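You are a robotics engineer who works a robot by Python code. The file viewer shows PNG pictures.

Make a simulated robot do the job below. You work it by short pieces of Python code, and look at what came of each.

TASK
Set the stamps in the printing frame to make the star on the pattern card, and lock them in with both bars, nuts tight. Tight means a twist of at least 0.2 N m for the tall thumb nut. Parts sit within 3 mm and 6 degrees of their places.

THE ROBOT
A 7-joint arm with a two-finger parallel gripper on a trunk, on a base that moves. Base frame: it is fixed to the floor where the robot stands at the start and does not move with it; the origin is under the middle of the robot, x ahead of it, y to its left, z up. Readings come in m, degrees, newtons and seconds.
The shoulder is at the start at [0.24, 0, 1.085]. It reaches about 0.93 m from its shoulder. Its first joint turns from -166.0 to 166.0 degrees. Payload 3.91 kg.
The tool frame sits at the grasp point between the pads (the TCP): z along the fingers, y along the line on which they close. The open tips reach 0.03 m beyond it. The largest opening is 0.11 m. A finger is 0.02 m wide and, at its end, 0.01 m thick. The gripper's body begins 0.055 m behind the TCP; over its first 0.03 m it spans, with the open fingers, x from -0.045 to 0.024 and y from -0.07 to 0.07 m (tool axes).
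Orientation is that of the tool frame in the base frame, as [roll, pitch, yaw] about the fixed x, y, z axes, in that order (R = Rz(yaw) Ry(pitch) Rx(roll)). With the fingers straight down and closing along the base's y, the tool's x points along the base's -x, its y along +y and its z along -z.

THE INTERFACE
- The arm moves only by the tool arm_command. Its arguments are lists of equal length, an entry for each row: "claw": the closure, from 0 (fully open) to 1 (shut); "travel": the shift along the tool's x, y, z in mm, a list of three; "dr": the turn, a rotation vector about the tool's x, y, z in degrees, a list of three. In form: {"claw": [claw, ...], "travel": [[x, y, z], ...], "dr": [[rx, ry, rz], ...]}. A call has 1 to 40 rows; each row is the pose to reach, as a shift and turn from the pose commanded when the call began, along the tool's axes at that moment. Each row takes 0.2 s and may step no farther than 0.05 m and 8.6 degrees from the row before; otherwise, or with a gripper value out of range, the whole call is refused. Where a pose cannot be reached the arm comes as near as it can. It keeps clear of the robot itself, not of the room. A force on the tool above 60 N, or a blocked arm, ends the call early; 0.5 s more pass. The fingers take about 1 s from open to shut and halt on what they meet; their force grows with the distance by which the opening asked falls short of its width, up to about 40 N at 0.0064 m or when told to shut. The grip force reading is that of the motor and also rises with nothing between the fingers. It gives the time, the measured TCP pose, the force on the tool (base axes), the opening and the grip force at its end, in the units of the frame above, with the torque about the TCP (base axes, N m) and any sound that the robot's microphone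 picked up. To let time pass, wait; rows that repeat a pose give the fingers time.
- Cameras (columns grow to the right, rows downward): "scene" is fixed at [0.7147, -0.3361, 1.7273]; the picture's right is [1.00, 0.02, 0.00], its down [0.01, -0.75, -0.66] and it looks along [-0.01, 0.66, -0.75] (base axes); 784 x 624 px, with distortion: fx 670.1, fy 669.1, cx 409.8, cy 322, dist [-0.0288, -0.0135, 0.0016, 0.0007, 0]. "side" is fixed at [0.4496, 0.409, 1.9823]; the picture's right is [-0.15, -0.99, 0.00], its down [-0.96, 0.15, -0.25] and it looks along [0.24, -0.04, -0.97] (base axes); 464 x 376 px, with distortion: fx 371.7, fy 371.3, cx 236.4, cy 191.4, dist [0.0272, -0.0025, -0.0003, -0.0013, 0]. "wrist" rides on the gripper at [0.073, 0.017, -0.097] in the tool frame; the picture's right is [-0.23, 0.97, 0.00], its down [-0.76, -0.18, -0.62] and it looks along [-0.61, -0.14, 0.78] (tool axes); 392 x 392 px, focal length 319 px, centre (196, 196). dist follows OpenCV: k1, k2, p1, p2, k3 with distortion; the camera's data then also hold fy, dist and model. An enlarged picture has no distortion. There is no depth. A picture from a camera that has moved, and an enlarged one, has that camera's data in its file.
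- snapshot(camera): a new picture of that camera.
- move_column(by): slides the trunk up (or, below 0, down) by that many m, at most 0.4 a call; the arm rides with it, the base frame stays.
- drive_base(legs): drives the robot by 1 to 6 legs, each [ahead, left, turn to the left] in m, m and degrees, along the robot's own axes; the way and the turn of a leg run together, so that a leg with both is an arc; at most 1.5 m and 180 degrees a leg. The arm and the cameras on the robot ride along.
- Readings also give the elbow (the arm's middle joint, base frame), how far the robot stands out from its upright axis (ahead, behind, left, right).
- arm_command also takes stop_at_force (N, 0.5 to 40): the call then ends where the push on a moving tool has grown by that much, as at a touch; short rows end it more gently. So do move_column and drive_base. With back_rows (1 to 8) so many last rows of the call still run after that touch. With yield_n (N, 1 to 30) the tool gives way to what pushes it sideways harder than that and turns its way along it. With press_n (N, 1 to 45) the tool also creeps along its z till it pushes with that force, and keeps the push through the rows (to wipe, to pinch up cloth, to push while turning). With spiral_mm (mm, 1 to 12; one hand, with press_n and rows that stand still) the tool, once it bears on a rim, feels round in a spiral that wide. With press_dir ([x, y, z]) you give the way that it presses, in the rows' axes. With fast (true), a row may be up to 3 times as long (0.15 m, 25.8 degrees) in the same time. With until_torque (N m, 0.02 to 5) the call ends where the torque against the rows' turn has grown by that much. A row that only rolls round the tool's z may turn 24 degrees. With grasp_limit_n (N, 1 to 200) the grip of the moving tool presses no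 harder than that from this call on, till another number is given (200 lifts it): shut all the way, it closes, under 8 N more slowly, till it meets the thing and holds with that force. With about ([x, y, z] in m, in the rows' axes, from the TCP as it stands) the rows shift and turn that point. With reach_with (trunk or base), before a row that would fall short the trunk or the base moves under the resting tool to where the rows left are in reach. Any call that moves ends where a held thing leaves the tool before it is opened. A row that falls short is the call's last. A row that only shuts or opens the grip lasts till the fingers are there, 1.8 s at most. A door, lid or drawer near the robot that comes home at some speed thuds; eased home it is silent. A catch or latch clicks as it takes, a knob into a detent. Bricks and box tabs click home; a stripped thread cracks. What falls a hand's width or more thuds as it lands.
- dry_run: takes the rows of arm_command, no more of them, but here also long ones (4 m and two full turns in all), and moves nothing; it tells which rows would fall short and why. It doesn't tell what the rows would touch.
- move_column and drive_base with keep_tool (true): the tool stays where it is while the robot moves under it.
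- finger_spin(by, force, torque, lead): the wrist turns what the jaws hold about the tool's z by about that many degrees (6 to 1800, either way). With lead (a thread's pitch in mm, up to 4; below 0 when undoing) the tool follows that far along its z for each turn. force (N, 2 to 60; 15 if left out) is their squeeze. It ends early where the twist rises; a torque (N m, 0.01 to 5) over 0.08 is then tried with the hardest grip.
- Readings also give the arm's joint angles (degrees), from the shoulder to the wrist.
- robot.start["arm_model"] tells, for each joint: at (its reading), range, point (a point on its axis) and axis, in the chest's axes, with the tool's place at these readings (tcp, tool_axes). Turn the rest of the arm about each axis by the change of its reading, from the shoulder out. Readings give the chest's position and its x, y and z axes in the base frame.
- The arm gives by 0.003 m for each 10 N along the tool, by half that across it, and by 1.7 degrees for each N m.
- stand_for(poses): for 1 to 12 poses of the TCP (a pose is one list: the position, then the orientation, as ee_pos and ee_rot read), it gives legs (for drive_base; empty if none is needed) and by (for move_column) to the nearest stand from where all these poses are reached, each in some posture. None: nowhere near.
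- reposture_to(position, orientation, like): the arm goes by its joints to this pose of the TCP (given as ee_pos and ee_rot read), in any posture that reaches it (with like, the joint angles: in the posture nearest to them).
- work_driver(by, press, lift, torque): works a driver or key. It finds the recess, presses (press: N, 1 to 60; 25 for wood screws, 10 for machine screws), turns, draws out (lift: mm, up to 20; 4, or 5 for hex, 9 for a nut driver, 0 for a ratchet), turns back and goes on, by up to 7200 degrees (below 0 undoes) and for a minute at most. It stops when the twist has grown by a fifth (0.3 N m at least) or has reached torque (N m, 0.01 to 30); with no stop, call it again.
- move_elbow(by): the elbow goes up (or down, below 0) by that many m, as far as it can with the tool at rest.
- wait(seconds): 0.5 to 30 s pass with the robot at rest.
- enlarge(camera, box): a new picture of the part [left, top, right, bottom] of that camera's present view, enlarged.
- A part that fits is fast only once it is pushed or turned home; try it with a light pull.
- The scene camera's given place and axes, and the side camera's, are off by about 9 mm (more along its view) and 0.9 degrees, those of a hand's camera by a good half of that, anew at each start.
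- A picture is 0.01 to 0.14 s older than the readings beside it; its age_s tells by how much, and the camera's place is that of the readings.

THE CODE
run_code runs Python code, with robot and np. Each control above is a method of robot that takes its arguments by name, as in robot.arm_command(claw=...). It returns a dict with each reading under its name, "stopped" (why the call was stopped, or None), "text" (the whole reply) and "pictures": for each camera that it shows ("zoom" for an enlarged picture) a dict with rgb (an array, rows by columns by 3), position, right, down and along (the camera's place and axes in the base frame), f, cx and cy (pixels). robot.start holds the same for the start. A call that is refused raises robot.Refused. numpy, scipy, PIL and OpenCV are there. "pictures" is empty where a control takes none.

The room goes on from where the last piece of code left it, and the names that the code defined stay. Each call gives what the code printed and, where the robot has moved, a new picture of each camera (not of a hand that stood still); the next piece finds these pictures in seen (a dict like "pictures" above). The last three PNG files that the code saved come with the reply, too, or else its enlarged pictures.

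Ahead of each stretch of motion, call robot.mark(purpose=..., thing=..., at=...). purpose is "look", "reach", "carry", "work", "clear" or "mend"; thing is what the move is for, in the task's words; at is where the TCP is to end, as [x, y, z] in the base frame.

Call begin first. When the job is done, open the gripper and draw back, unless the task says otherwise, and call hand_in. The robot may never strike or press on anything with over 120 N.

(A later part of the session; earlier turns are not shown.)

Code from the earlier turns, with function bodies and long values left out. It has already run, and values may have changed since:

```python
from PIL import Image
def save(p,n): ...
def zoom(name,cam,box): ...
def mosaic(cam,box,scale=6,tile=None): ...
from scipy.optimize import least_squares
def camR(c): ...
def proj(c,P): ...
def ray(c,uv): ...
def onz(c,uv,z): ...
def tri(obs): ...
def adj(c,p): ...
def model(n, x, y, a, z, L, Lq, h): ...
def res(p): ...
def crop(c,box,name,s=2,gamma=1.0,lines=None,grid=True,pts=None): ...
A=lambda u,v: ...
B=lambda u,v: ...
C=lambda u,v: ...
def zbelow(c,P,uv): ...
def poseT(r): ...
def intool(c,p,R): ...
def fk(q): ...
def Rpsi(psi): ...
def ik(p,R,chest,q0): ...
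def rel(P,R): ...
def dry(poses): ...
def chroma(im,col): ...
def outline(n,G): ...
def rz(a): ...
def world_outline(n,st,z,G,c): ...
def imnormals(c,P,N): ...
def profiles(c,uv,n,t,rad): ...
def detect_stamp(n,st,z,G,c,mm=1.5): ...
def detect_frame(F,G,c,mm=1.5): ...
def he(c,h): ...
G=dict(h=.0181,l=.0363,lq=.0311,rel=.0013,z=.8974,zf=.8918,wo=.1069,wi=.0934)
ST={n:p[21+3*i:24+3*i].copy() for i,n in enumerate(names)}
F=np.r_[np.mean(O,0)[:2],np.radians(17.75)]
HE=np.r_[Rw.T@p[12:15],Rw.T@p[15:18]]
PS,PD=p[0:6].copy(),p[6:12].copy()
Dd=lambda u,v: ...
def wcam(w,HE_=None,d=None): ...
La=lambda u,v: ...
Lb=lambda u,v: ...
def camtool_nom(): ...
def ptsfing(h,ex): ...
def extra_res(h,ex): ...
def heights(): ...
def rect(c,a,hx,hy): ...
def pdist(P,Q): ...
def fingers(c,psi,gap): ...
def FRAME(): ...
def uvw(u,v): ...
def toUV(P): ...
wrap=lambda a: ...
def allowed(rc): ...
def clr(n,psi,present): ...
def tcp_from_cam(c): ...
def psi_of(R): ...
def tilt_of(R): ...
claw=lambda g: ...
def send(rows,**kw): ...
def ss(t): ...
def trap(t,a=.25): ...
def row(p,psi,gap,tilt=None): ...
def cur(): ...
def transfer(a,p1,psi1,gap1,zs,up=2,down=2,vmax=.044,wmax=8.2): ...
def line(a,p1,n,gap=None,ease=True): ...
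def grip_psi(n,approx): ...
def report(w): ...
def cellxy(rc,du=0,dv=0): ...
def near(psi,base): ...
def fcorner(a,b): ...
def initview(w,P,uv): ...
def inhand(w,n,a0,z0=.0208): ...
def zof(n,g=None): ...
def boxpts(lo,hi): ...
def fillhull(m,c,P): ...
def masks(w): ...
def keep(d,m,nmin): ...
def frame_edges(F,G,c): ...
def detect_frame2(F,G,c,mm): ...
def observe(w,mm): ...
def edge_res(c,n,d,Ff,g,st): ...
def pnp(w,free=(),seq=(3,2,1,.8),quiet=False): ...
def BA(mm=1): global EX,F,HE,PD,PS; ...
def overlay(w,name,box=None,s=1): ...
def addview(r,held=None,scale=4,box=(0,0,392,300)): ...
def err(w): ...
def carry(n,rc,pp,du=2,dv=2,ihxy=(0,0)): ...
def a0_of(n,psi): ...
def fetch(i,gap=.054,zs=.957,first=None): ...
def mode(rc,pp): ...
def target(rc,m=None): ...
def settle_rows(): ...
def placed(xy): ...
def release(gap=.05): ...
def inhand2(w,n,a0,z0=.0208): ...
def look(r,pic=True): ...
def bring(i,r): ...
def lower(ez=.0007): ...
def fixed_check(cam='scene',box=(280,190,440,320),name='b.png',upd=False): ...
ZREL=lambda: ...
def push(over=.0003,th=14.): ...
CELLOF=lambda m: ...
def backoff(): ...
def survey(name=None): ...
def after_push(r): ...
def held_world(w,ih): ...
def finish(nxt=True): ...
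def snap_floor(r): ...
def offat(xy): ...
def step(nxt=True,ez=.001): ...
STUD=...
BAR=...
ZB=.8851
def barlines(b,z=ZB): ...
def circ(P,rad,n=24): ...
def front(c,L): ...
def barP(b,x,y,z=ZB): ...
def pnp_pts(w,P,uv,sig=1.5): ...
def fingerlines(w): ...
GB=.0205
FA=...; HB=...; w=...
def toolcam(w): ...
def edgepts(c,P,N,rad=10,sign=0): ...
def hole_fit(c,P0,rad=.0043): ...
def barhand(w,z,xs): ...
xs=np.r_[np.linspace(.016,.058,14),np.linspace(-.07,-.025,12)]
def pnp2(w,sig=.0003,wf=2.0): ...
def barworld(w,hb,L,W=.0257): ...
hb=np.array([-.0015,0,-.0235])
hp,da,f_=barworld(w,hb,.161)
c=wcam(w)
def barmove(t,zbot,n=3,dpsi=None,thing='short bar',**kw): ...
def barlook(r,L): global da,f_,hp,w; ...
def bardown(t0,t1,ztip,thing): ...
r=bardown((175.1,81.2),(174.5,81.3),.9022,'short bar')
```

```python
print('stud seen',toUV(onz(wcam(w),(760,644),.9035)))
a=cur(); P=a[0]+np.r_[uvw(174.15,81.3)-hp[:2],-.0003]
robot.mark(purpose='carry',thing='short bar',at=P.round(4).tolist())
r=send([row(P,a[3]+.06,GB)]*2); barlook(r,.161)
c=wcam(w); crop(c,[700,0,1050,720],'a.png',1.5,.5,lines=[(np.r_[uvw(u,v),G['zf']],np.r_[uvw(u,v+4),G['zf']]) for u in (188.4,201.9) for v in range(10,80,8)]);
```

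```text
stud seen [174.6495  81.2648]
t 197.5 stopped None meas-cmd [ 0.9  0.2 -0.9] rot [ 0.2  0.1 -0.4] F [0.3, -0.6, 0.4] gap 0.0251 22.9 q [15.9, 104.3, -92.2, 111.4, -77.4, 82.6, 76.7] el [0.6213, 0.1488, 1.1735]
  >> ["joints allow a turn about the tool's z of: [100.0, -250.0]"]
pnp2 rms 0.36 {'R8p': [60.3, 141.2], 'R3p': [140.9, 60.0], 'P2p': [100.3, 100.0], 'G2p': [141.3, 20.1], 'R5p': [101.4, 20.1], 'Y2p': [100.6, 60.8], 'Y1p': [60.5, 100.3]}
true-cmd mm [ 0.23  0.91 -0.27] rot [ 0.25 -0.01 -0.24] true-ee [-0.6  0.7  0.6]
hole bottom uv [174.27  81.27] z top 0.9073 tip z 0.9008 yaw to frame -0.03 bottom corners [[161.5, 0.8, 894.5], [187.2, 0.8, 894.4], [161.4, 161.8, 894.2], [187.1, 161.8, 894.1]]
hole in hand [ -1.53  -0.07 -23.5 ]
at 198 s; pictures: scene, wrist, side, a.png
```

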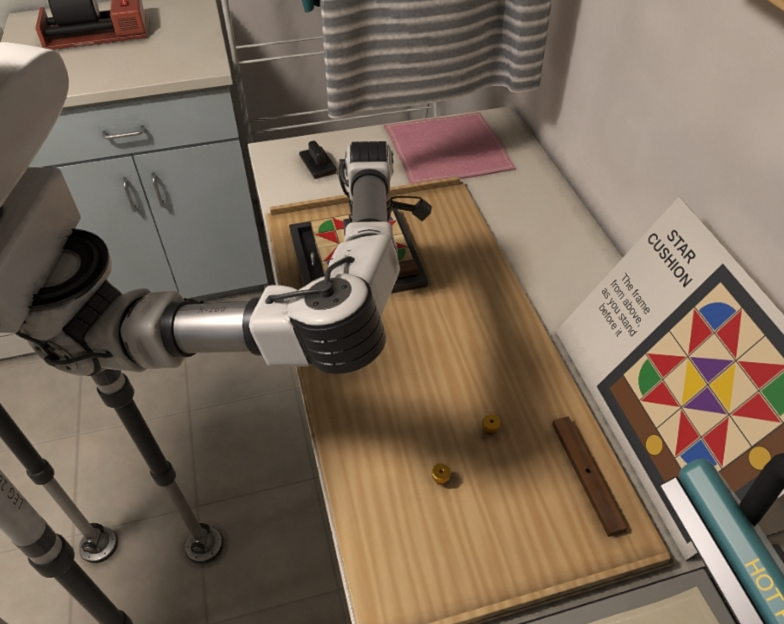

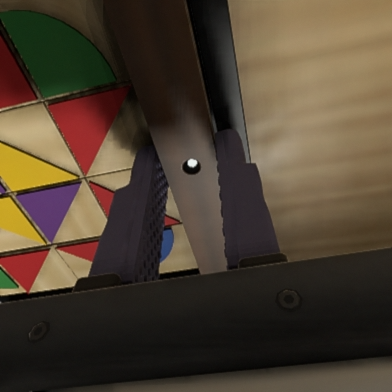

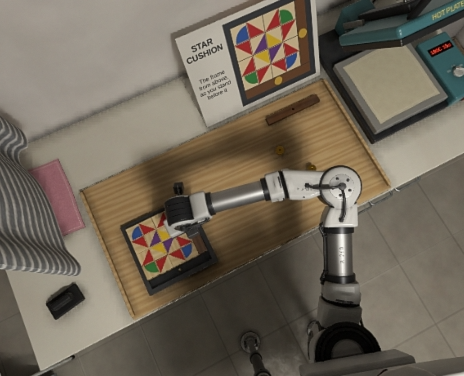

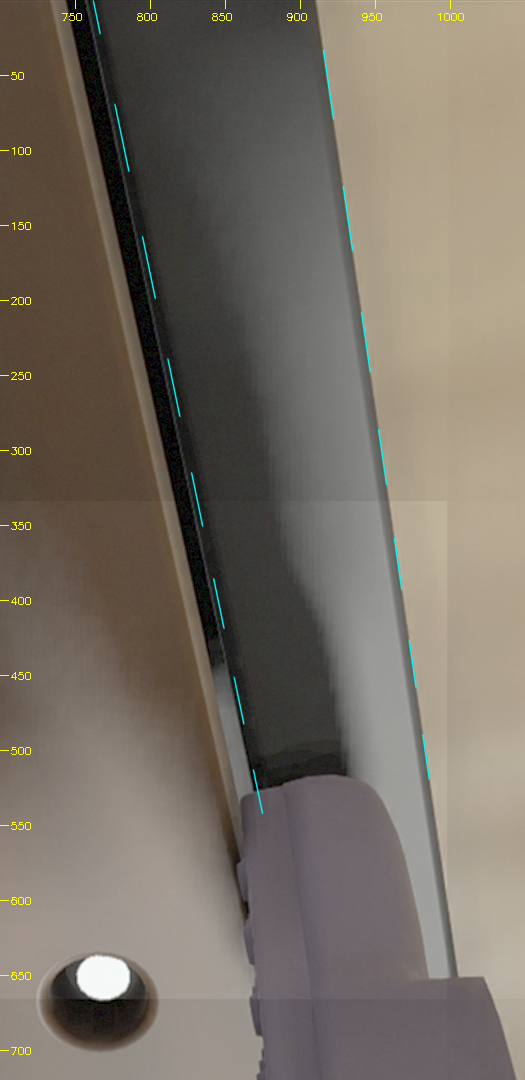

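```python
a=cur(); robot.mark(purpose='clear',thing='short bar',at=(a[0]+[0,0,.02]).round(4).tolist())
r=send([row(a[0],a[3],.034)])
w=addview(r); w['extra']=[]; pnp(w); overlay(w,'a.png',box=[300,0,1200,1100],s=1)
c=wcam(w); P,rad=hole_fit(c,np.r_[uvw(174.5,81.2),.8899]); print(toUV(P),rad)
```

```text
t 198.3 stopped None meas-cmd [ 0.9  0.2 -0.9] rot [ 0.2 -0.   0.1] F [0.1, 0.7, 1.0] gap 0.0341 0.1 q [15.9, 104.3, -92.2, 111.4, -77.4, 82.6, 76.2] el [0.6219, 0.1521, 1.1738]
  >> ['mean force: [0.59, -0.25, -0.02]', "joints allow a turn about the tool's z of: [100.0, -250.0]"]
pnp {'R8p': 21, 'R3p': 24, 'P2p': 24, 'G2p': 26, 'R5p': 9, 'Y2p': 15, 'B1p': 8, 'Y1p': 11, 'F': 17} rms 0.97 d [-0.1 -2.  -0.7] [ 0.07  0.23 -0.07]
true-cmd mm [ 0.37  0.66 -0.36] rot [0.4  0.12 0.21] true-ee [-0.5  0.5  0.5]
[174.7653  80.8144] 0.004577480448795606
at 198 s; pictures: scene, wrist, side, a.png
```

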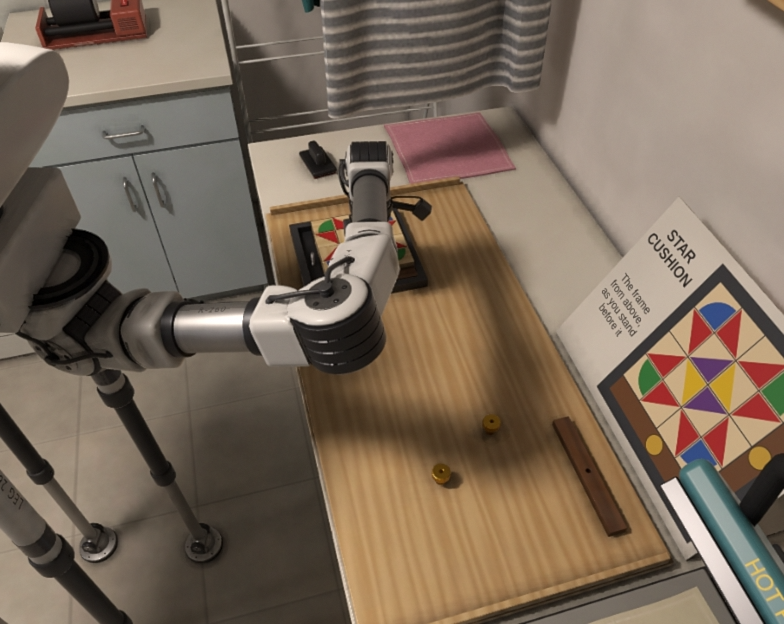

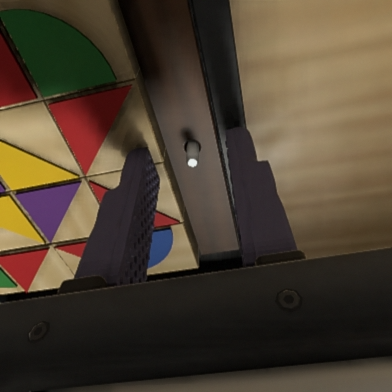

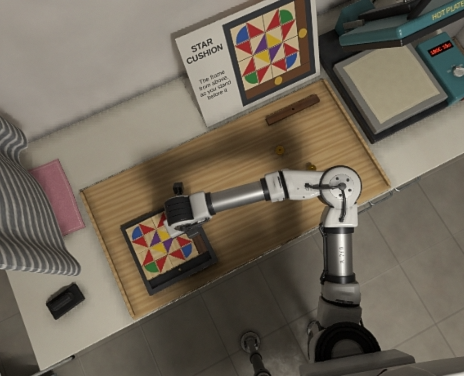

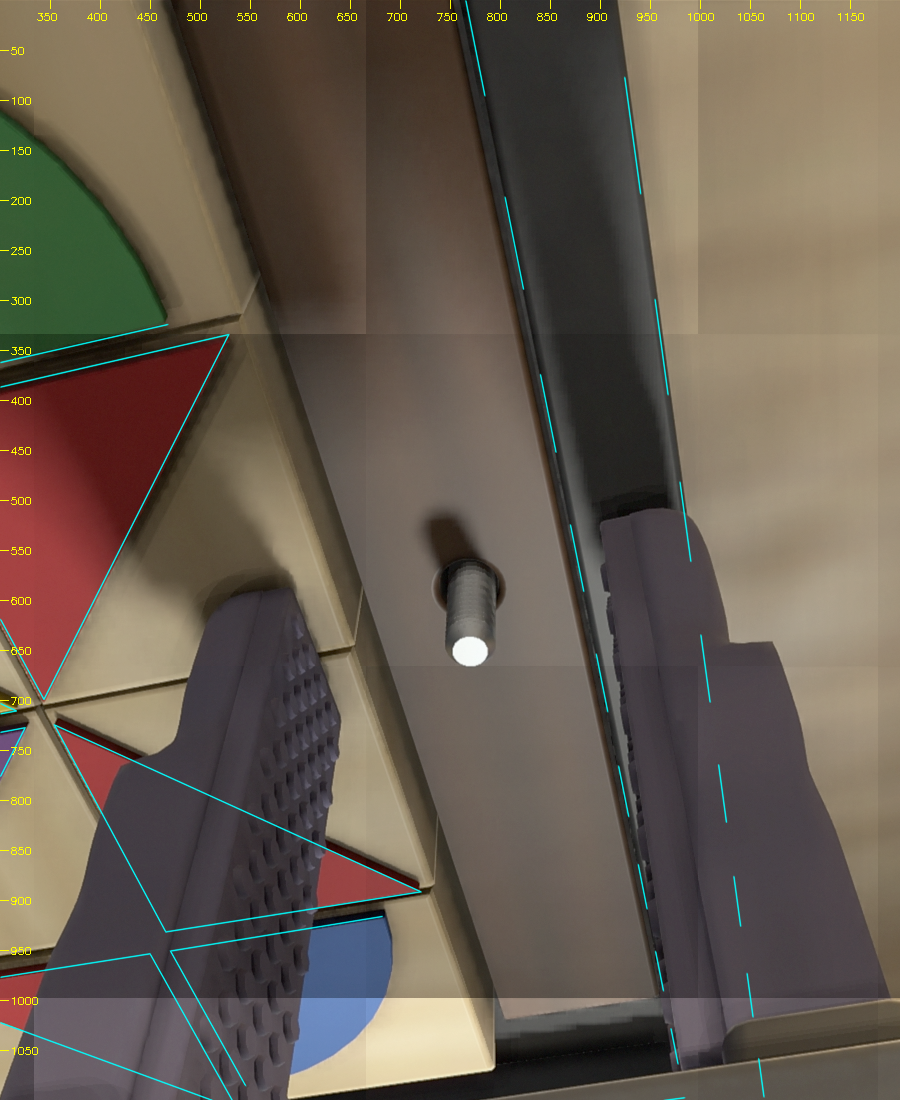

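```python
print('stud R seen',toUV(onz(wcam(w),(770,651),.9035))); wR=w
b=BAR['l']; P=np.r_[b['c'],ZB+.03-.0052]-[.0002,.0003,-.0005]
rows=transfer(cur(),P+[0,0,.007],b['a'],.038,.957,up=2,down=2); rows[-1]=row(P+[0,0,.0055],b['a'],.038)
rows+=[row(P+[0,0,.001],b['a'],.038),row(P,b['a'],.038),row(P,b['a'],GB)]
robot.mark(purpose='reach',thing='long bar',at=P.round(4).tolist())
r=send(rows)
wg=addview(r); crop(wg['c'],[400,0,1100,1100],'a.png',.8,.6)
o,cs2=fixed_check('scene',(280,195,435,315),'b.png')
print('bar top below TCP',(wg['r']['ee_pos'][2]-ZB)*1000,(tcp_from_cam(he(wg['c'],HE))[0][2]-ZB)*1000)
```

```text
stud R seen [174.9499  81.3995]
t 204.0 stopped None meas-cmd [ 1.1 -1.4  0.1] rot [-0.3  0.1  0. ] F [0.2, -0.3, 2.9] gap 0.0249 24.1 q [29.5, 93.5, -91.9, 47.3, -86.3, 91.1, -90.0] el [0.609, 0.0658, 1.1056]
  >> ["joints allow a turn about the tool's z of: [260.0, -80.0]"]
scene {'B1p': [140.8, 141.0, 0.5], 'B2p': [20.5, 20.3, -0.1], 'G1p': [20.7, 140.3, 0.1], 'P1p': [60.7, 60.3, 0.1], 'P2p': [100.7, 100.2, 0.1], 'R1p': [60.6, 20.3, 0.1], 'R2p': [20.7, 100.4, 0.1], 'R3p': [141.4, 60.0, 0.1], 'R4p': [20.5, 60.0, 0.1], 'R5p': [101.4, 20.3, 0.2], 'R6p': [100.7, 141.1, 0.1], 'R7p': [141.2, 100.3, 0.1], 'R8p': [60.6, 141.7, 0.2], 'Y1p': [60.7, 99.8, 0.1]}
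bar top below TCP 25.399999999999977 24.555103216463593
at 204 s; pictures: scene, wrist, side, a.png, b.png
```

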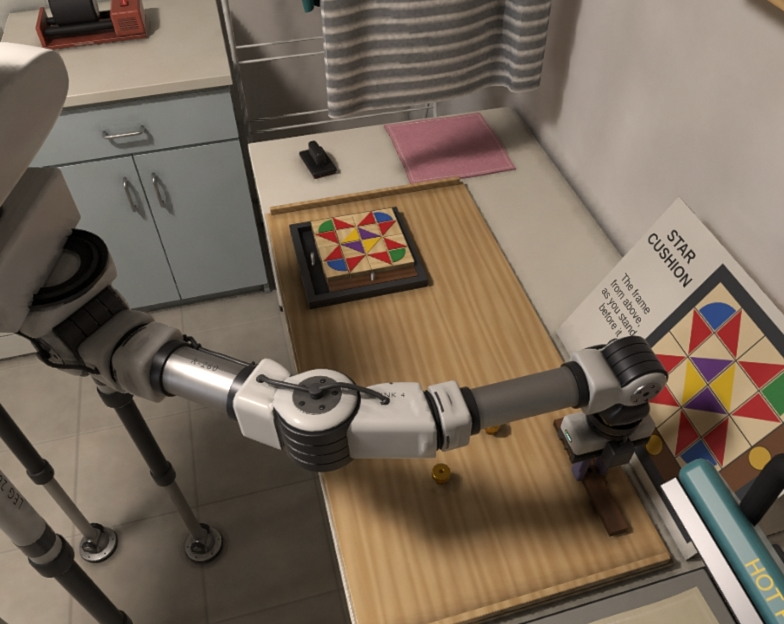

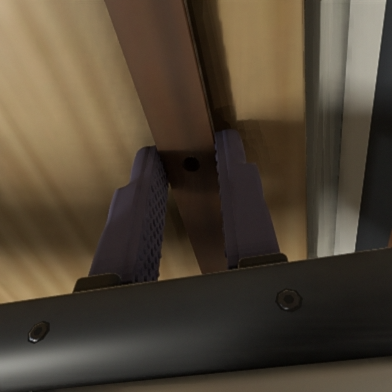

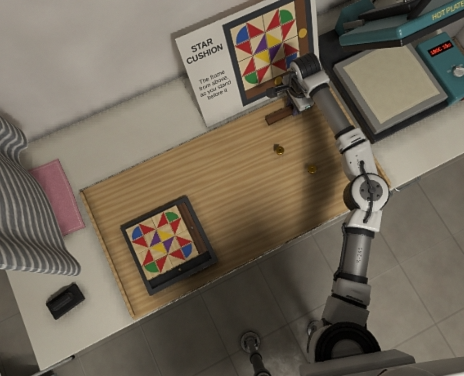

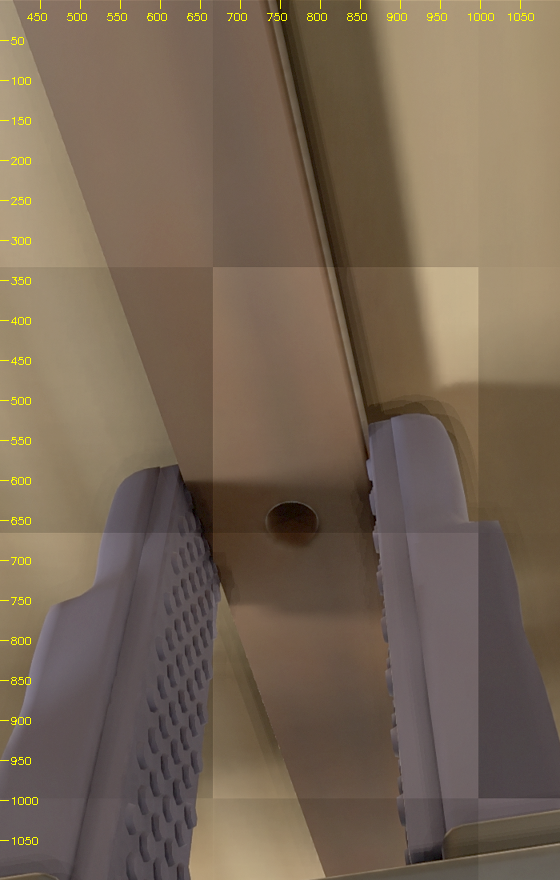

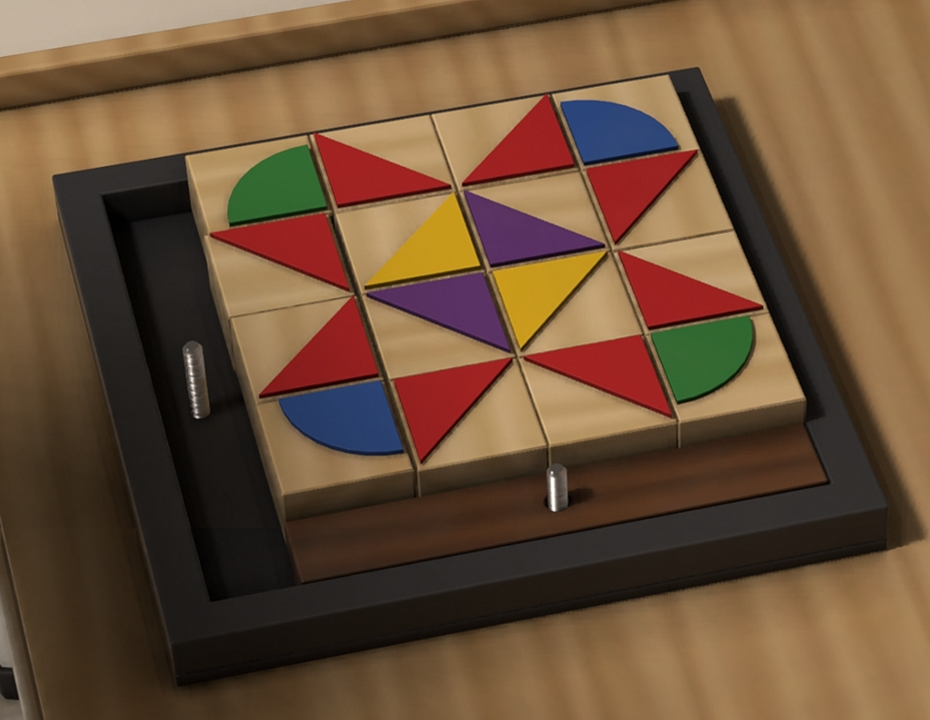

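```python
print('short bar near end',toUV(onz(cs2,[(302,583),(290,522),(828,483)],.8897)))
for n,v in o.items():
    a_=toUV(ST[n][:2]); ST[n][:2]=uvw(*((a_+np.array(v[:2]))/2))
H=np.r_[STUD['N'][:2],.945]-np.array([-.0005,.0008,0])
rows=transfer(cur(),H+[0,0,.002],FA+90,GB,.96,up=2,down=1,vmax=.04)+[row(H,FA+90,GB)]
robot.mark(purpose='carry',thing='long bar',at=[*STUD['N'][:2].round(4),.9315])
r=send(rows)
w=addview(r,HB(b['L'])); pnp(w); pnp2(w); overlay(w,'a.png')
wg['hole']=w['hole']=(765,655)
for z in (-.0255,-.0245): barhand(w,z,xs)
```

```text
short bar near end [[188.3255 160.9466]
 [162.5963 159.3742]
 [188.0684   0.8623]]
t 208.8 stopped None meas-cmd [ 0.5 -0.4 -1.1] rot [-0.3  0.1  0. ] F [0.2, 0.7, -0.2] gap 0.0249 24.2 q [5.2, 102.9, -87.7, 119.4, -77.6, 85.9, 6.2] el [0.6282, 0.216, 1.1691]
  >> ["joints allow a turn about the tool's z of: [170.0, -180.0]"]
pnp {'R8p': 20, 'P2p': 21, 'R6p': 14, 'R7p': 24, 'B1p': 12, 'Y1p': 14, 'F': 31} rms 0.64 d [ 0.2 -1.2  0.4] [-0.07 -0.12 -0.03]
true-cmd mm [ 0.19 -0.47  0.19] rot [-0.17 -0.03 -0.01] true-ee [-0.3 -0.1  1.3]
pnp2 rms 0.58 {'R8p': [60.5, 141.4], 'P2p': [100.5, 100.2], 'R6p': [100.4, 141.0], 'R7p': [140.8, 100.3], 'B1p': [140.4, 140.9], 'Y1p': [60.8, 100.4]}
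true-cmd mm [ 0.46 -0.51  0.  ] rot [-0.13  0.11 -0.06] true-ee [-0.1 -0.1  1.1]
z -25.5 hole [-1.46  0.24] r 4.08 edge-hole 12.661 yaw 0.1 mad 0.06
z -24.5 hole [-0.82  0.07] r 4.047 edge-hole 12.558 yaw 0.11 mad 0.06
at 209 s; pictures: scene, wrist, side, a.png
```

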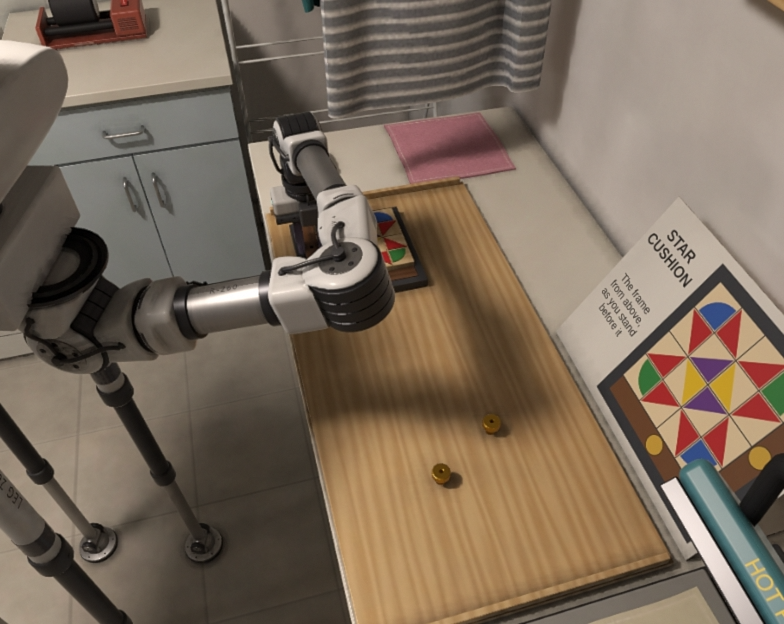

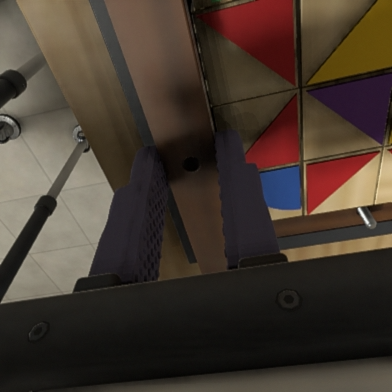

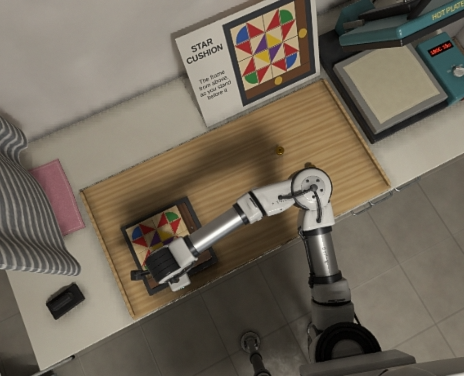

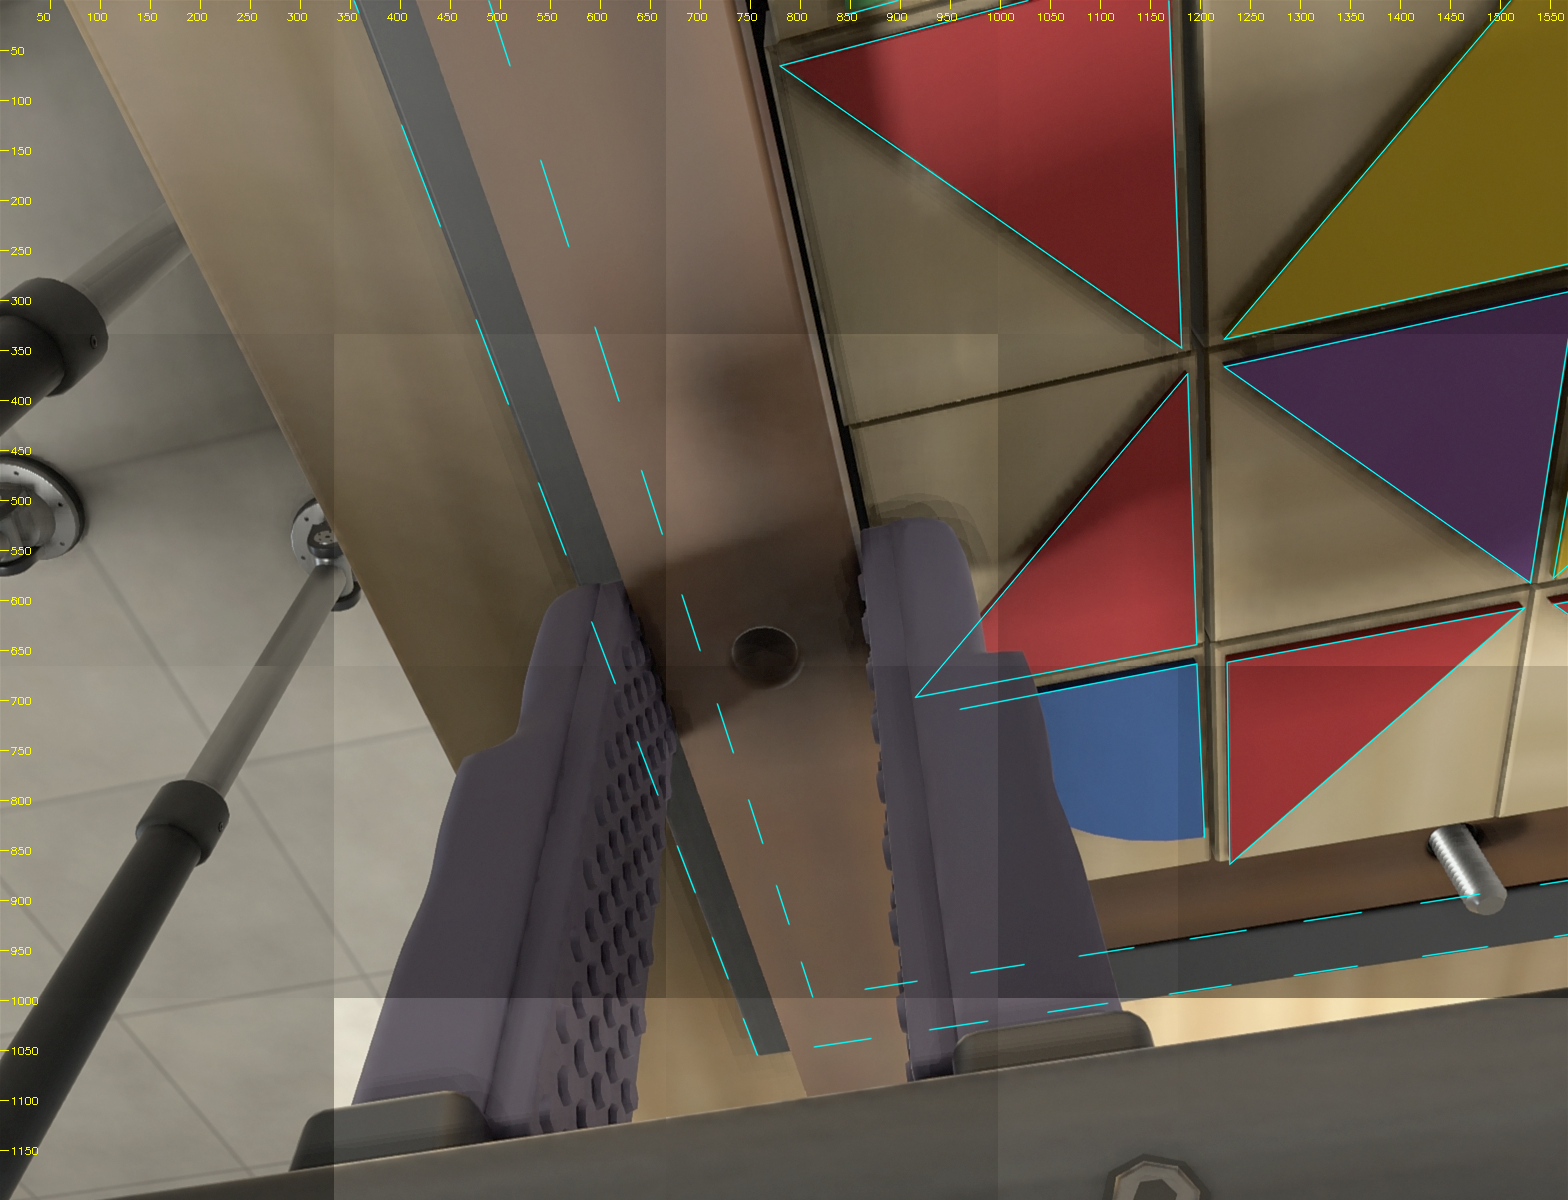

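```python
hb=np.array([-.001,0,-.0248])
hp,da,f_=barworld(w,hb,.187,.0255)
def barlook(r,L):
    global w,hp,da,f_
    w=addview(r,HB(L)); pnp(w,quiet=True); pnp2(w); hp,da,f_=barworld(w,hb,L,.0255)
    P,rad=hole_fit(toolcam(w),hb); print('hole in hand',(P*1000).round(2),rad)
if np.linalg.norm(toUV(hp)-[94.15,175.1])<4:
    r=barmove((94.15,175.1),.9052,thing='long bar'); barlook(r,.187); overlay(w,'a.png',box=[300,0,1200,1100],s=.7)
```

```text
hole bottom uv [ 96.71 174.6 ] z top 0.9202 tip z 0.915 yaw to frame -0.06 bottom corners [[3.2, 187.3, 907.1], [3.2, 161.8, 907.0], [190.2, 187.5, 907.4], [190.2, 162.0, 907.3]]
t 209.7 stopped None meas-cmd [ 0.1  1.7 -0.1] rot [-0.3  0.1 -0. ] F [-0.3, 0.3, -1.3] gap 0.0249 23.7 q [4.5, 102.8, -88.0, 119.0, -77.7, 85.7, 6.4] el [0.6303, 0.2228, 1.1676]
  >> ["joints allow a turn about the tool's z of: [170.0, -180.0]"]
pnp2 rms 0.52 {'R8p': [60.6, 141.4], 'P2p': [100.6, 100.1], 'R6p': [100.4, 140.9], 'R7p': [141.0, 100.1], 'B1p': [140.7, 140.8], 'Y1p': [60.8, 100.3]}
true-cmd mm [0.32 0.54 0.57] rot [-0.22  0.02 -0.06] true-ee [ 0.2 -1.2  0.7]
hole bottom uv [ 93.18 174.88] z top 0.9188 tip z 0.9136 yaw to frame -0.0 bottom corners [[-0.3, 187.6, 905.5], [-0.3, 162.1, 905.4], [186.7, 187.6, 906.1], [186.7, 162.1, 906.1]]
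hole in hand [ -1.02   0.13 -24.8 ] 0.004070090287177629
at 210 s; pictures: scene, wrist, side, a.png
```

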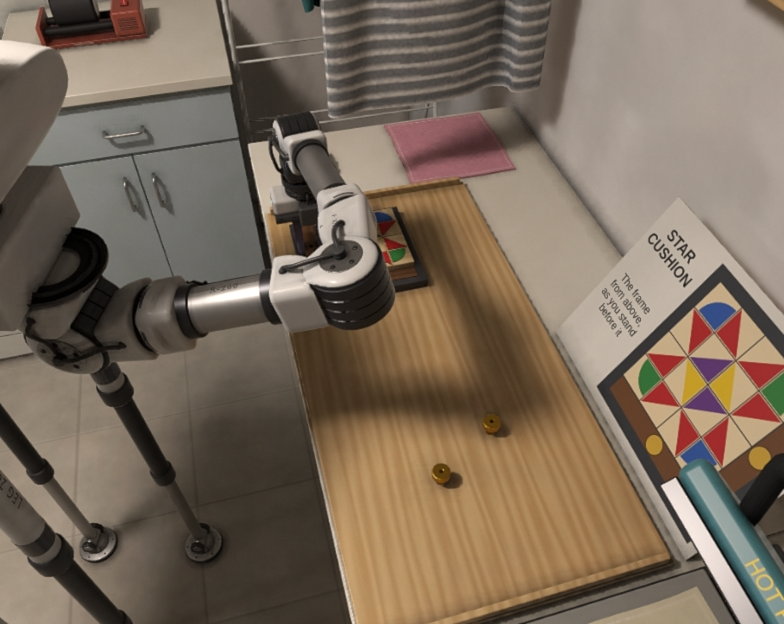

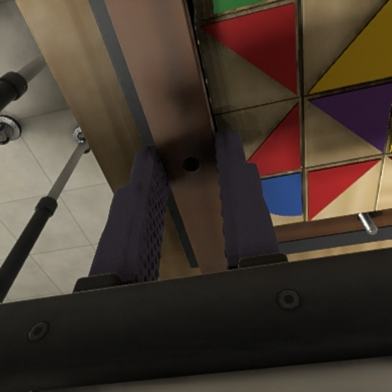

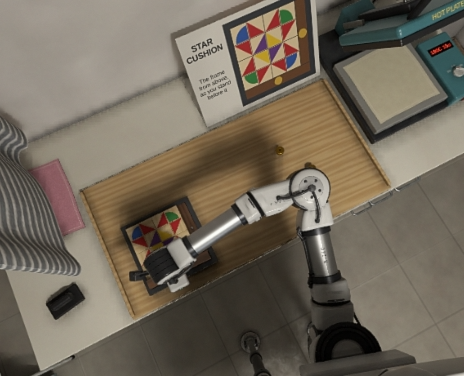

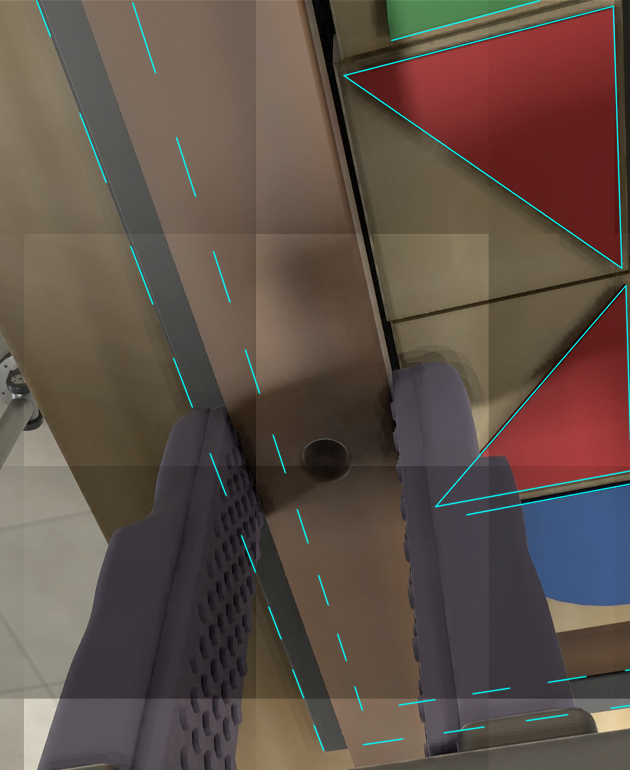

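```python
r=bardown((94.1,175.0),(94.1,174.7),.9020,'long bar'); barlook(r,.187); overlay(w,'a.png',box=[300,0,1200,1100],s=1)
m=mosaic('side',[135,245,225,300]); cd_=adj(m,PD)
def fl_(c):
    L=[]
    for z in (0,):
        Q=[f_(x,y,z) for x,y in ((.0935,.01275),(.0935,-.01275),(-.0935,-.01275),(-.0935,.01275))]
        L+=[(Q[i]+(Q[(i+1)%4]-Q[i])*s_,Q[i]+(Q[(i+1)%4]-Q[i])*(s_+.1)) for i in range(4) for s_ in (0,.45,.9)]
    return L
crop(cd_,[0,0,540,330],'b.png',2.2,.5,lines=fl_(cd_))
m=mosaic('scene',[280,215,345,315]); cs_=adj(m,PS); crop(cs_,[0,0,390,600],'c.png',1.8,.5,lines=fl_(cs_));
```

```text
t 210.9 stopped None meas-cmd [0.8 1.1 0.2] rot [-0.3  0.1 -0. ] F [0.7, 0.7, -1.0] gap 0.0249 23.9 q [4.5, 102.0, -89.4, 119.4, -79.2, 84.8, 6.6] el [0.6318, 0.2176, 1.1622]
  >> ["joints allow a turn about the tool's z of: [170.0, -180.0]"]
pnp2 rms 0.45 {'R8p': [60.5, 141.4], 'P2p': [100.5, 100.3], 'R6p': [100.4, 141.0], 'R7p': [141.0, 100.2], 'B1p': [140.6, 140.9], 'Y1p': [60.5, 100.3]}
true-cmd mm [-0.1   0.87  0.6 ] rot [-0.3   0.05 -0.12] true-ee [-0.8 -0.2  0.4]
hole bottom uv [ 93.7  175.02] z top 0.9072 tip z 0.902 yaw to frame -0.06 bottom corners [[0.2, 187.7, 893.8], [0.2, 162.2, 893.8], [187.2, 187.9, 894.7], [187.2, 162.4, 894.6]]
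hole in hand [ -1.36   0.19 -24.8 ] 0.0037376806779096127
at 211 s; pictures: scene, wrist, side, a.png, b.png, c.png
```

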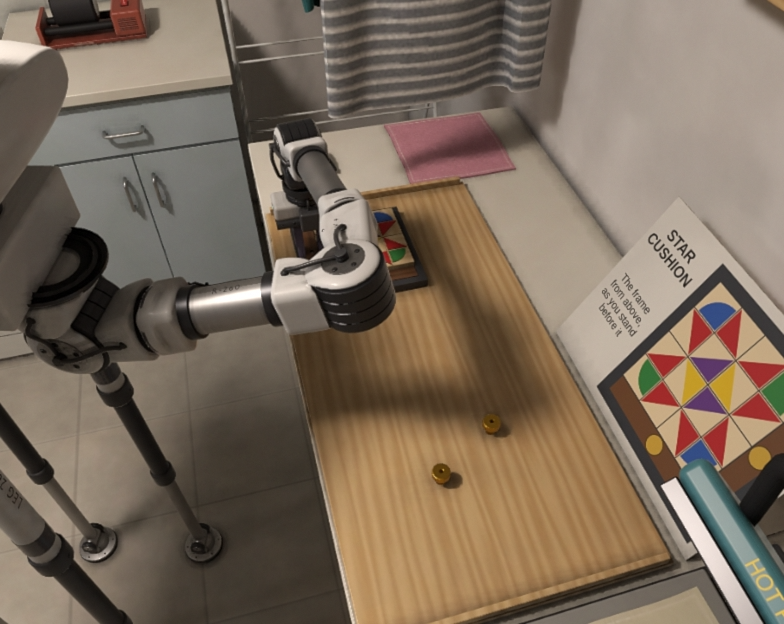

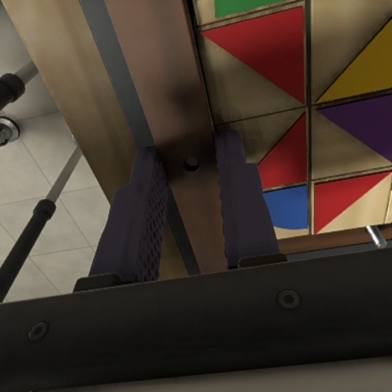

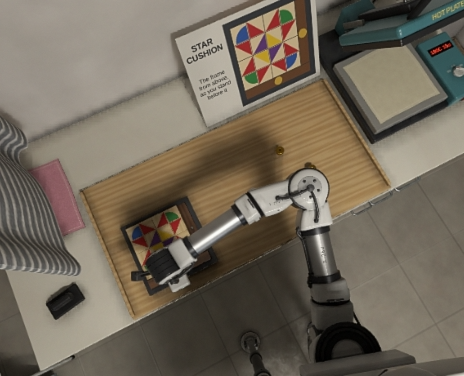

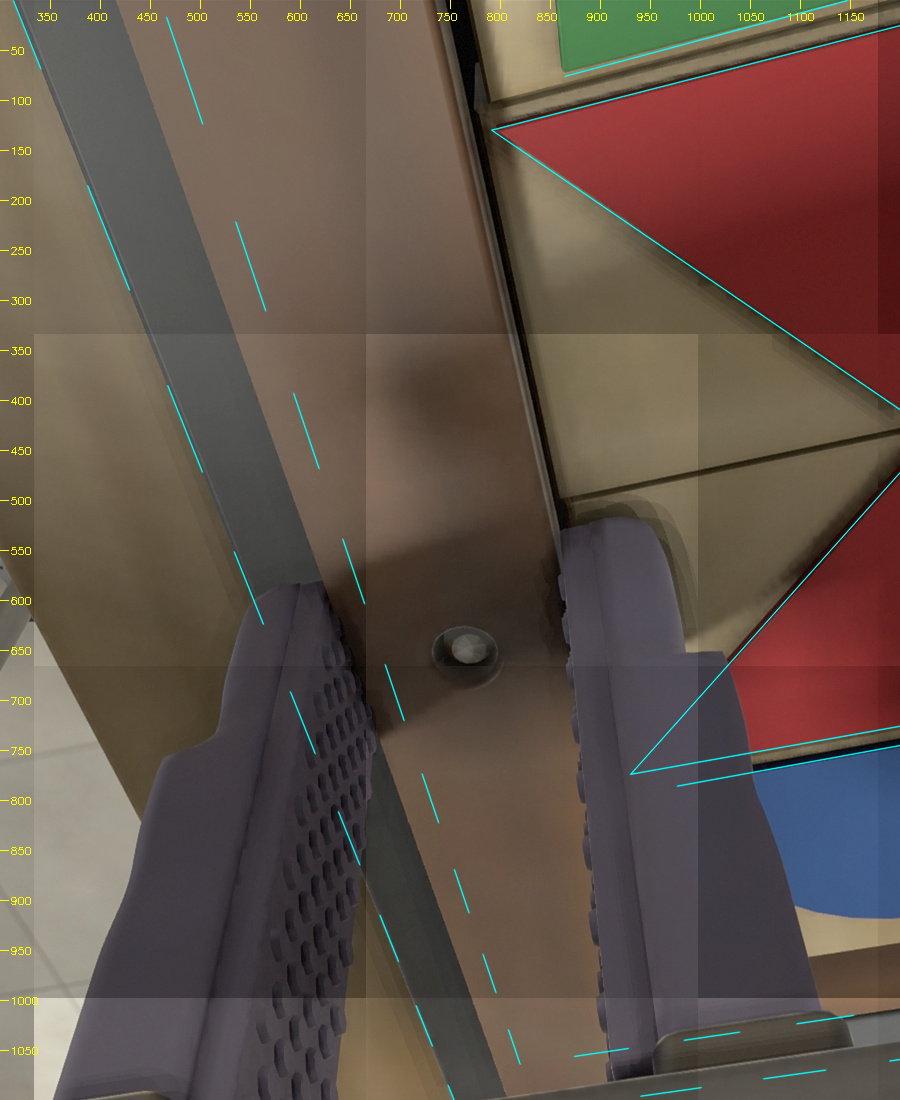

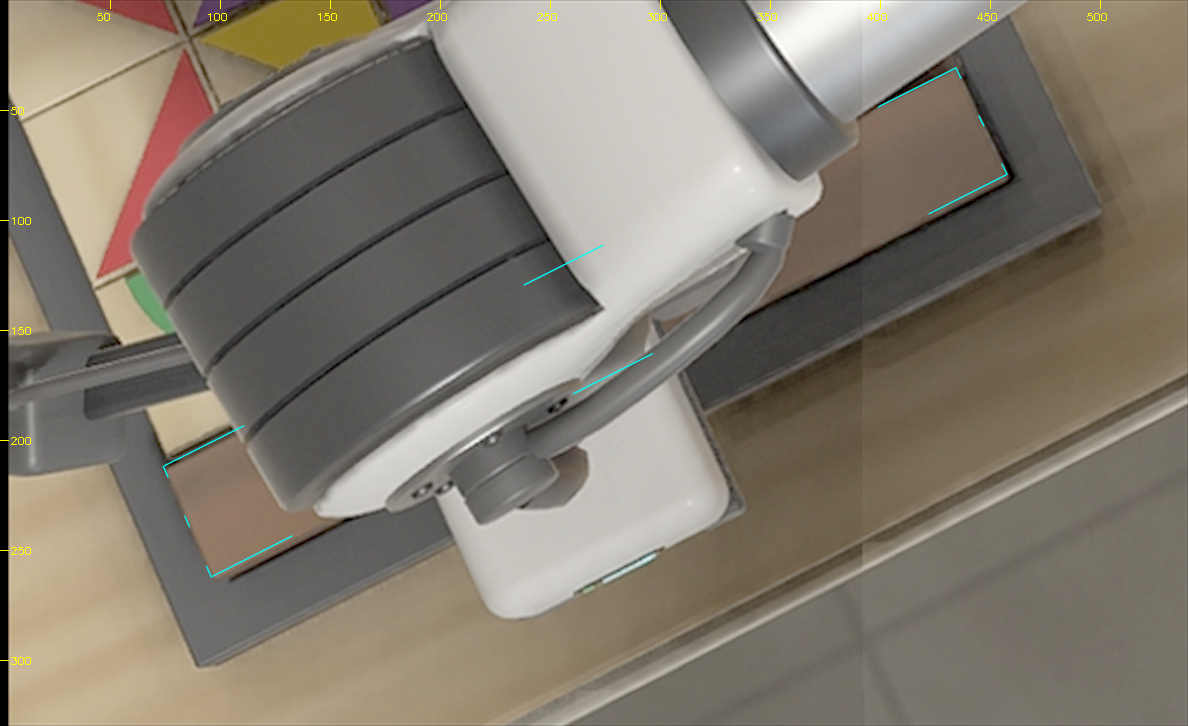

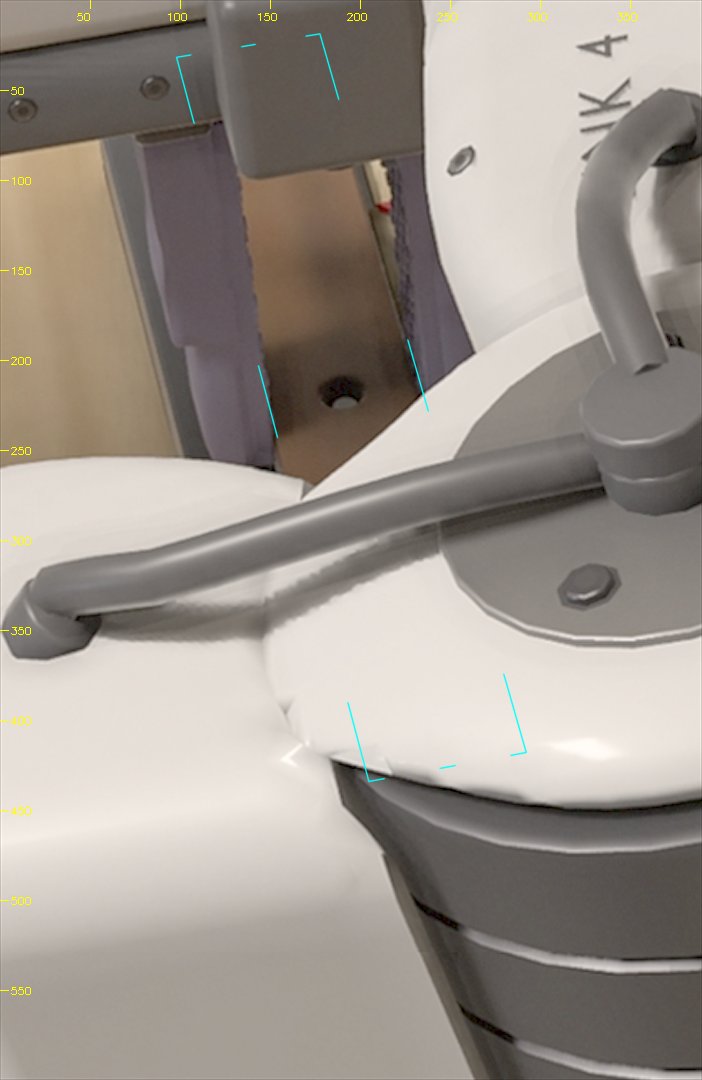

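```python
print('stud seen',toUV(onz(wcam(w),(769,648),.9035)))
a=cur(); P=a[0]+np.r_[uvw(94.2,174.45)-hp[:2],-.0002]
robot.mark(purpose='carry',thing='long bar',at=P.round(4).tolist())
r=send([row(P,a[3]+.05,GB)]*2); barlook(r,.187)
m=mosaic('side',[135,245,225,300]); cd_=adj(m,PD)
def endcrop(c,uv,s=8):
    q=proj(c,np.r_[uvw(*uv),.9]); return crop(c,[q[0]-45,q[1]-45,q[0]+45,q[1]+45],None,s,.5,grid=False,pts=[f_(x,y,0) for x in (.0935,-.0935) for y in (.01275,-.01275)]+[np.r_[uvw(u,188.3),G['zf']] for u in (.15,188.25)])
Image.fromarray(np.hstack([endcrop(cd_,(0,175))[:712,:712],endcrop(cd_,(188,175))[:712,:712]])).save('b.png')
crop(wcam(w),[700,0,1000,720],'a.png',1.2,.5);
```

```text
stud seen [ 94.7124 174.7975]
t 211.6 stopped None meas-cmd [ 0.6 -0.8 -0.1] rot [-0.3  0.1 -0.1] F [0.3, 0.1, -1.2] gap 0.0249 24.1 q [4.7, 102.0, -89.4, 119.5, -79.2, 84.8, 6.5] el [0.6321, 0.2193, 1.1629]
  >> ["joints allow a turn about the tool's z of: [170.0, -180.0]"]
pnp2 rms 0.41 {'R8p': [60.5, 141.4], 'P2p': [100.6, 100.3], 'R6p': [100.4, 141.0], 'R7p': [141.0, 100.3], 'B1p': [140.6, 141.0], 'Y1p': [60.5, 100.1]}
true-cmd mm [-0.13  0.42 -0.26] rot [-0.15 -0.05 -0.23] true-ee [-0.7  1.2 -0.1]
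hole bottom uv [ 94.54 174.53] z top 0.9062 tip z 0.901 yaw to frame -0.12 bottom corners [[1.0, 187.1, 892.9], [1.1, 161.6, 892.9], [188.0, 187.5, 893.4], [188.1, 162.0, 893.4]]
hole in hand [ -1.55   0.21 -24.8 ] 0.003574731914546211
at 212 s; pictures: scene, wrist, side, b.png, a.png
```

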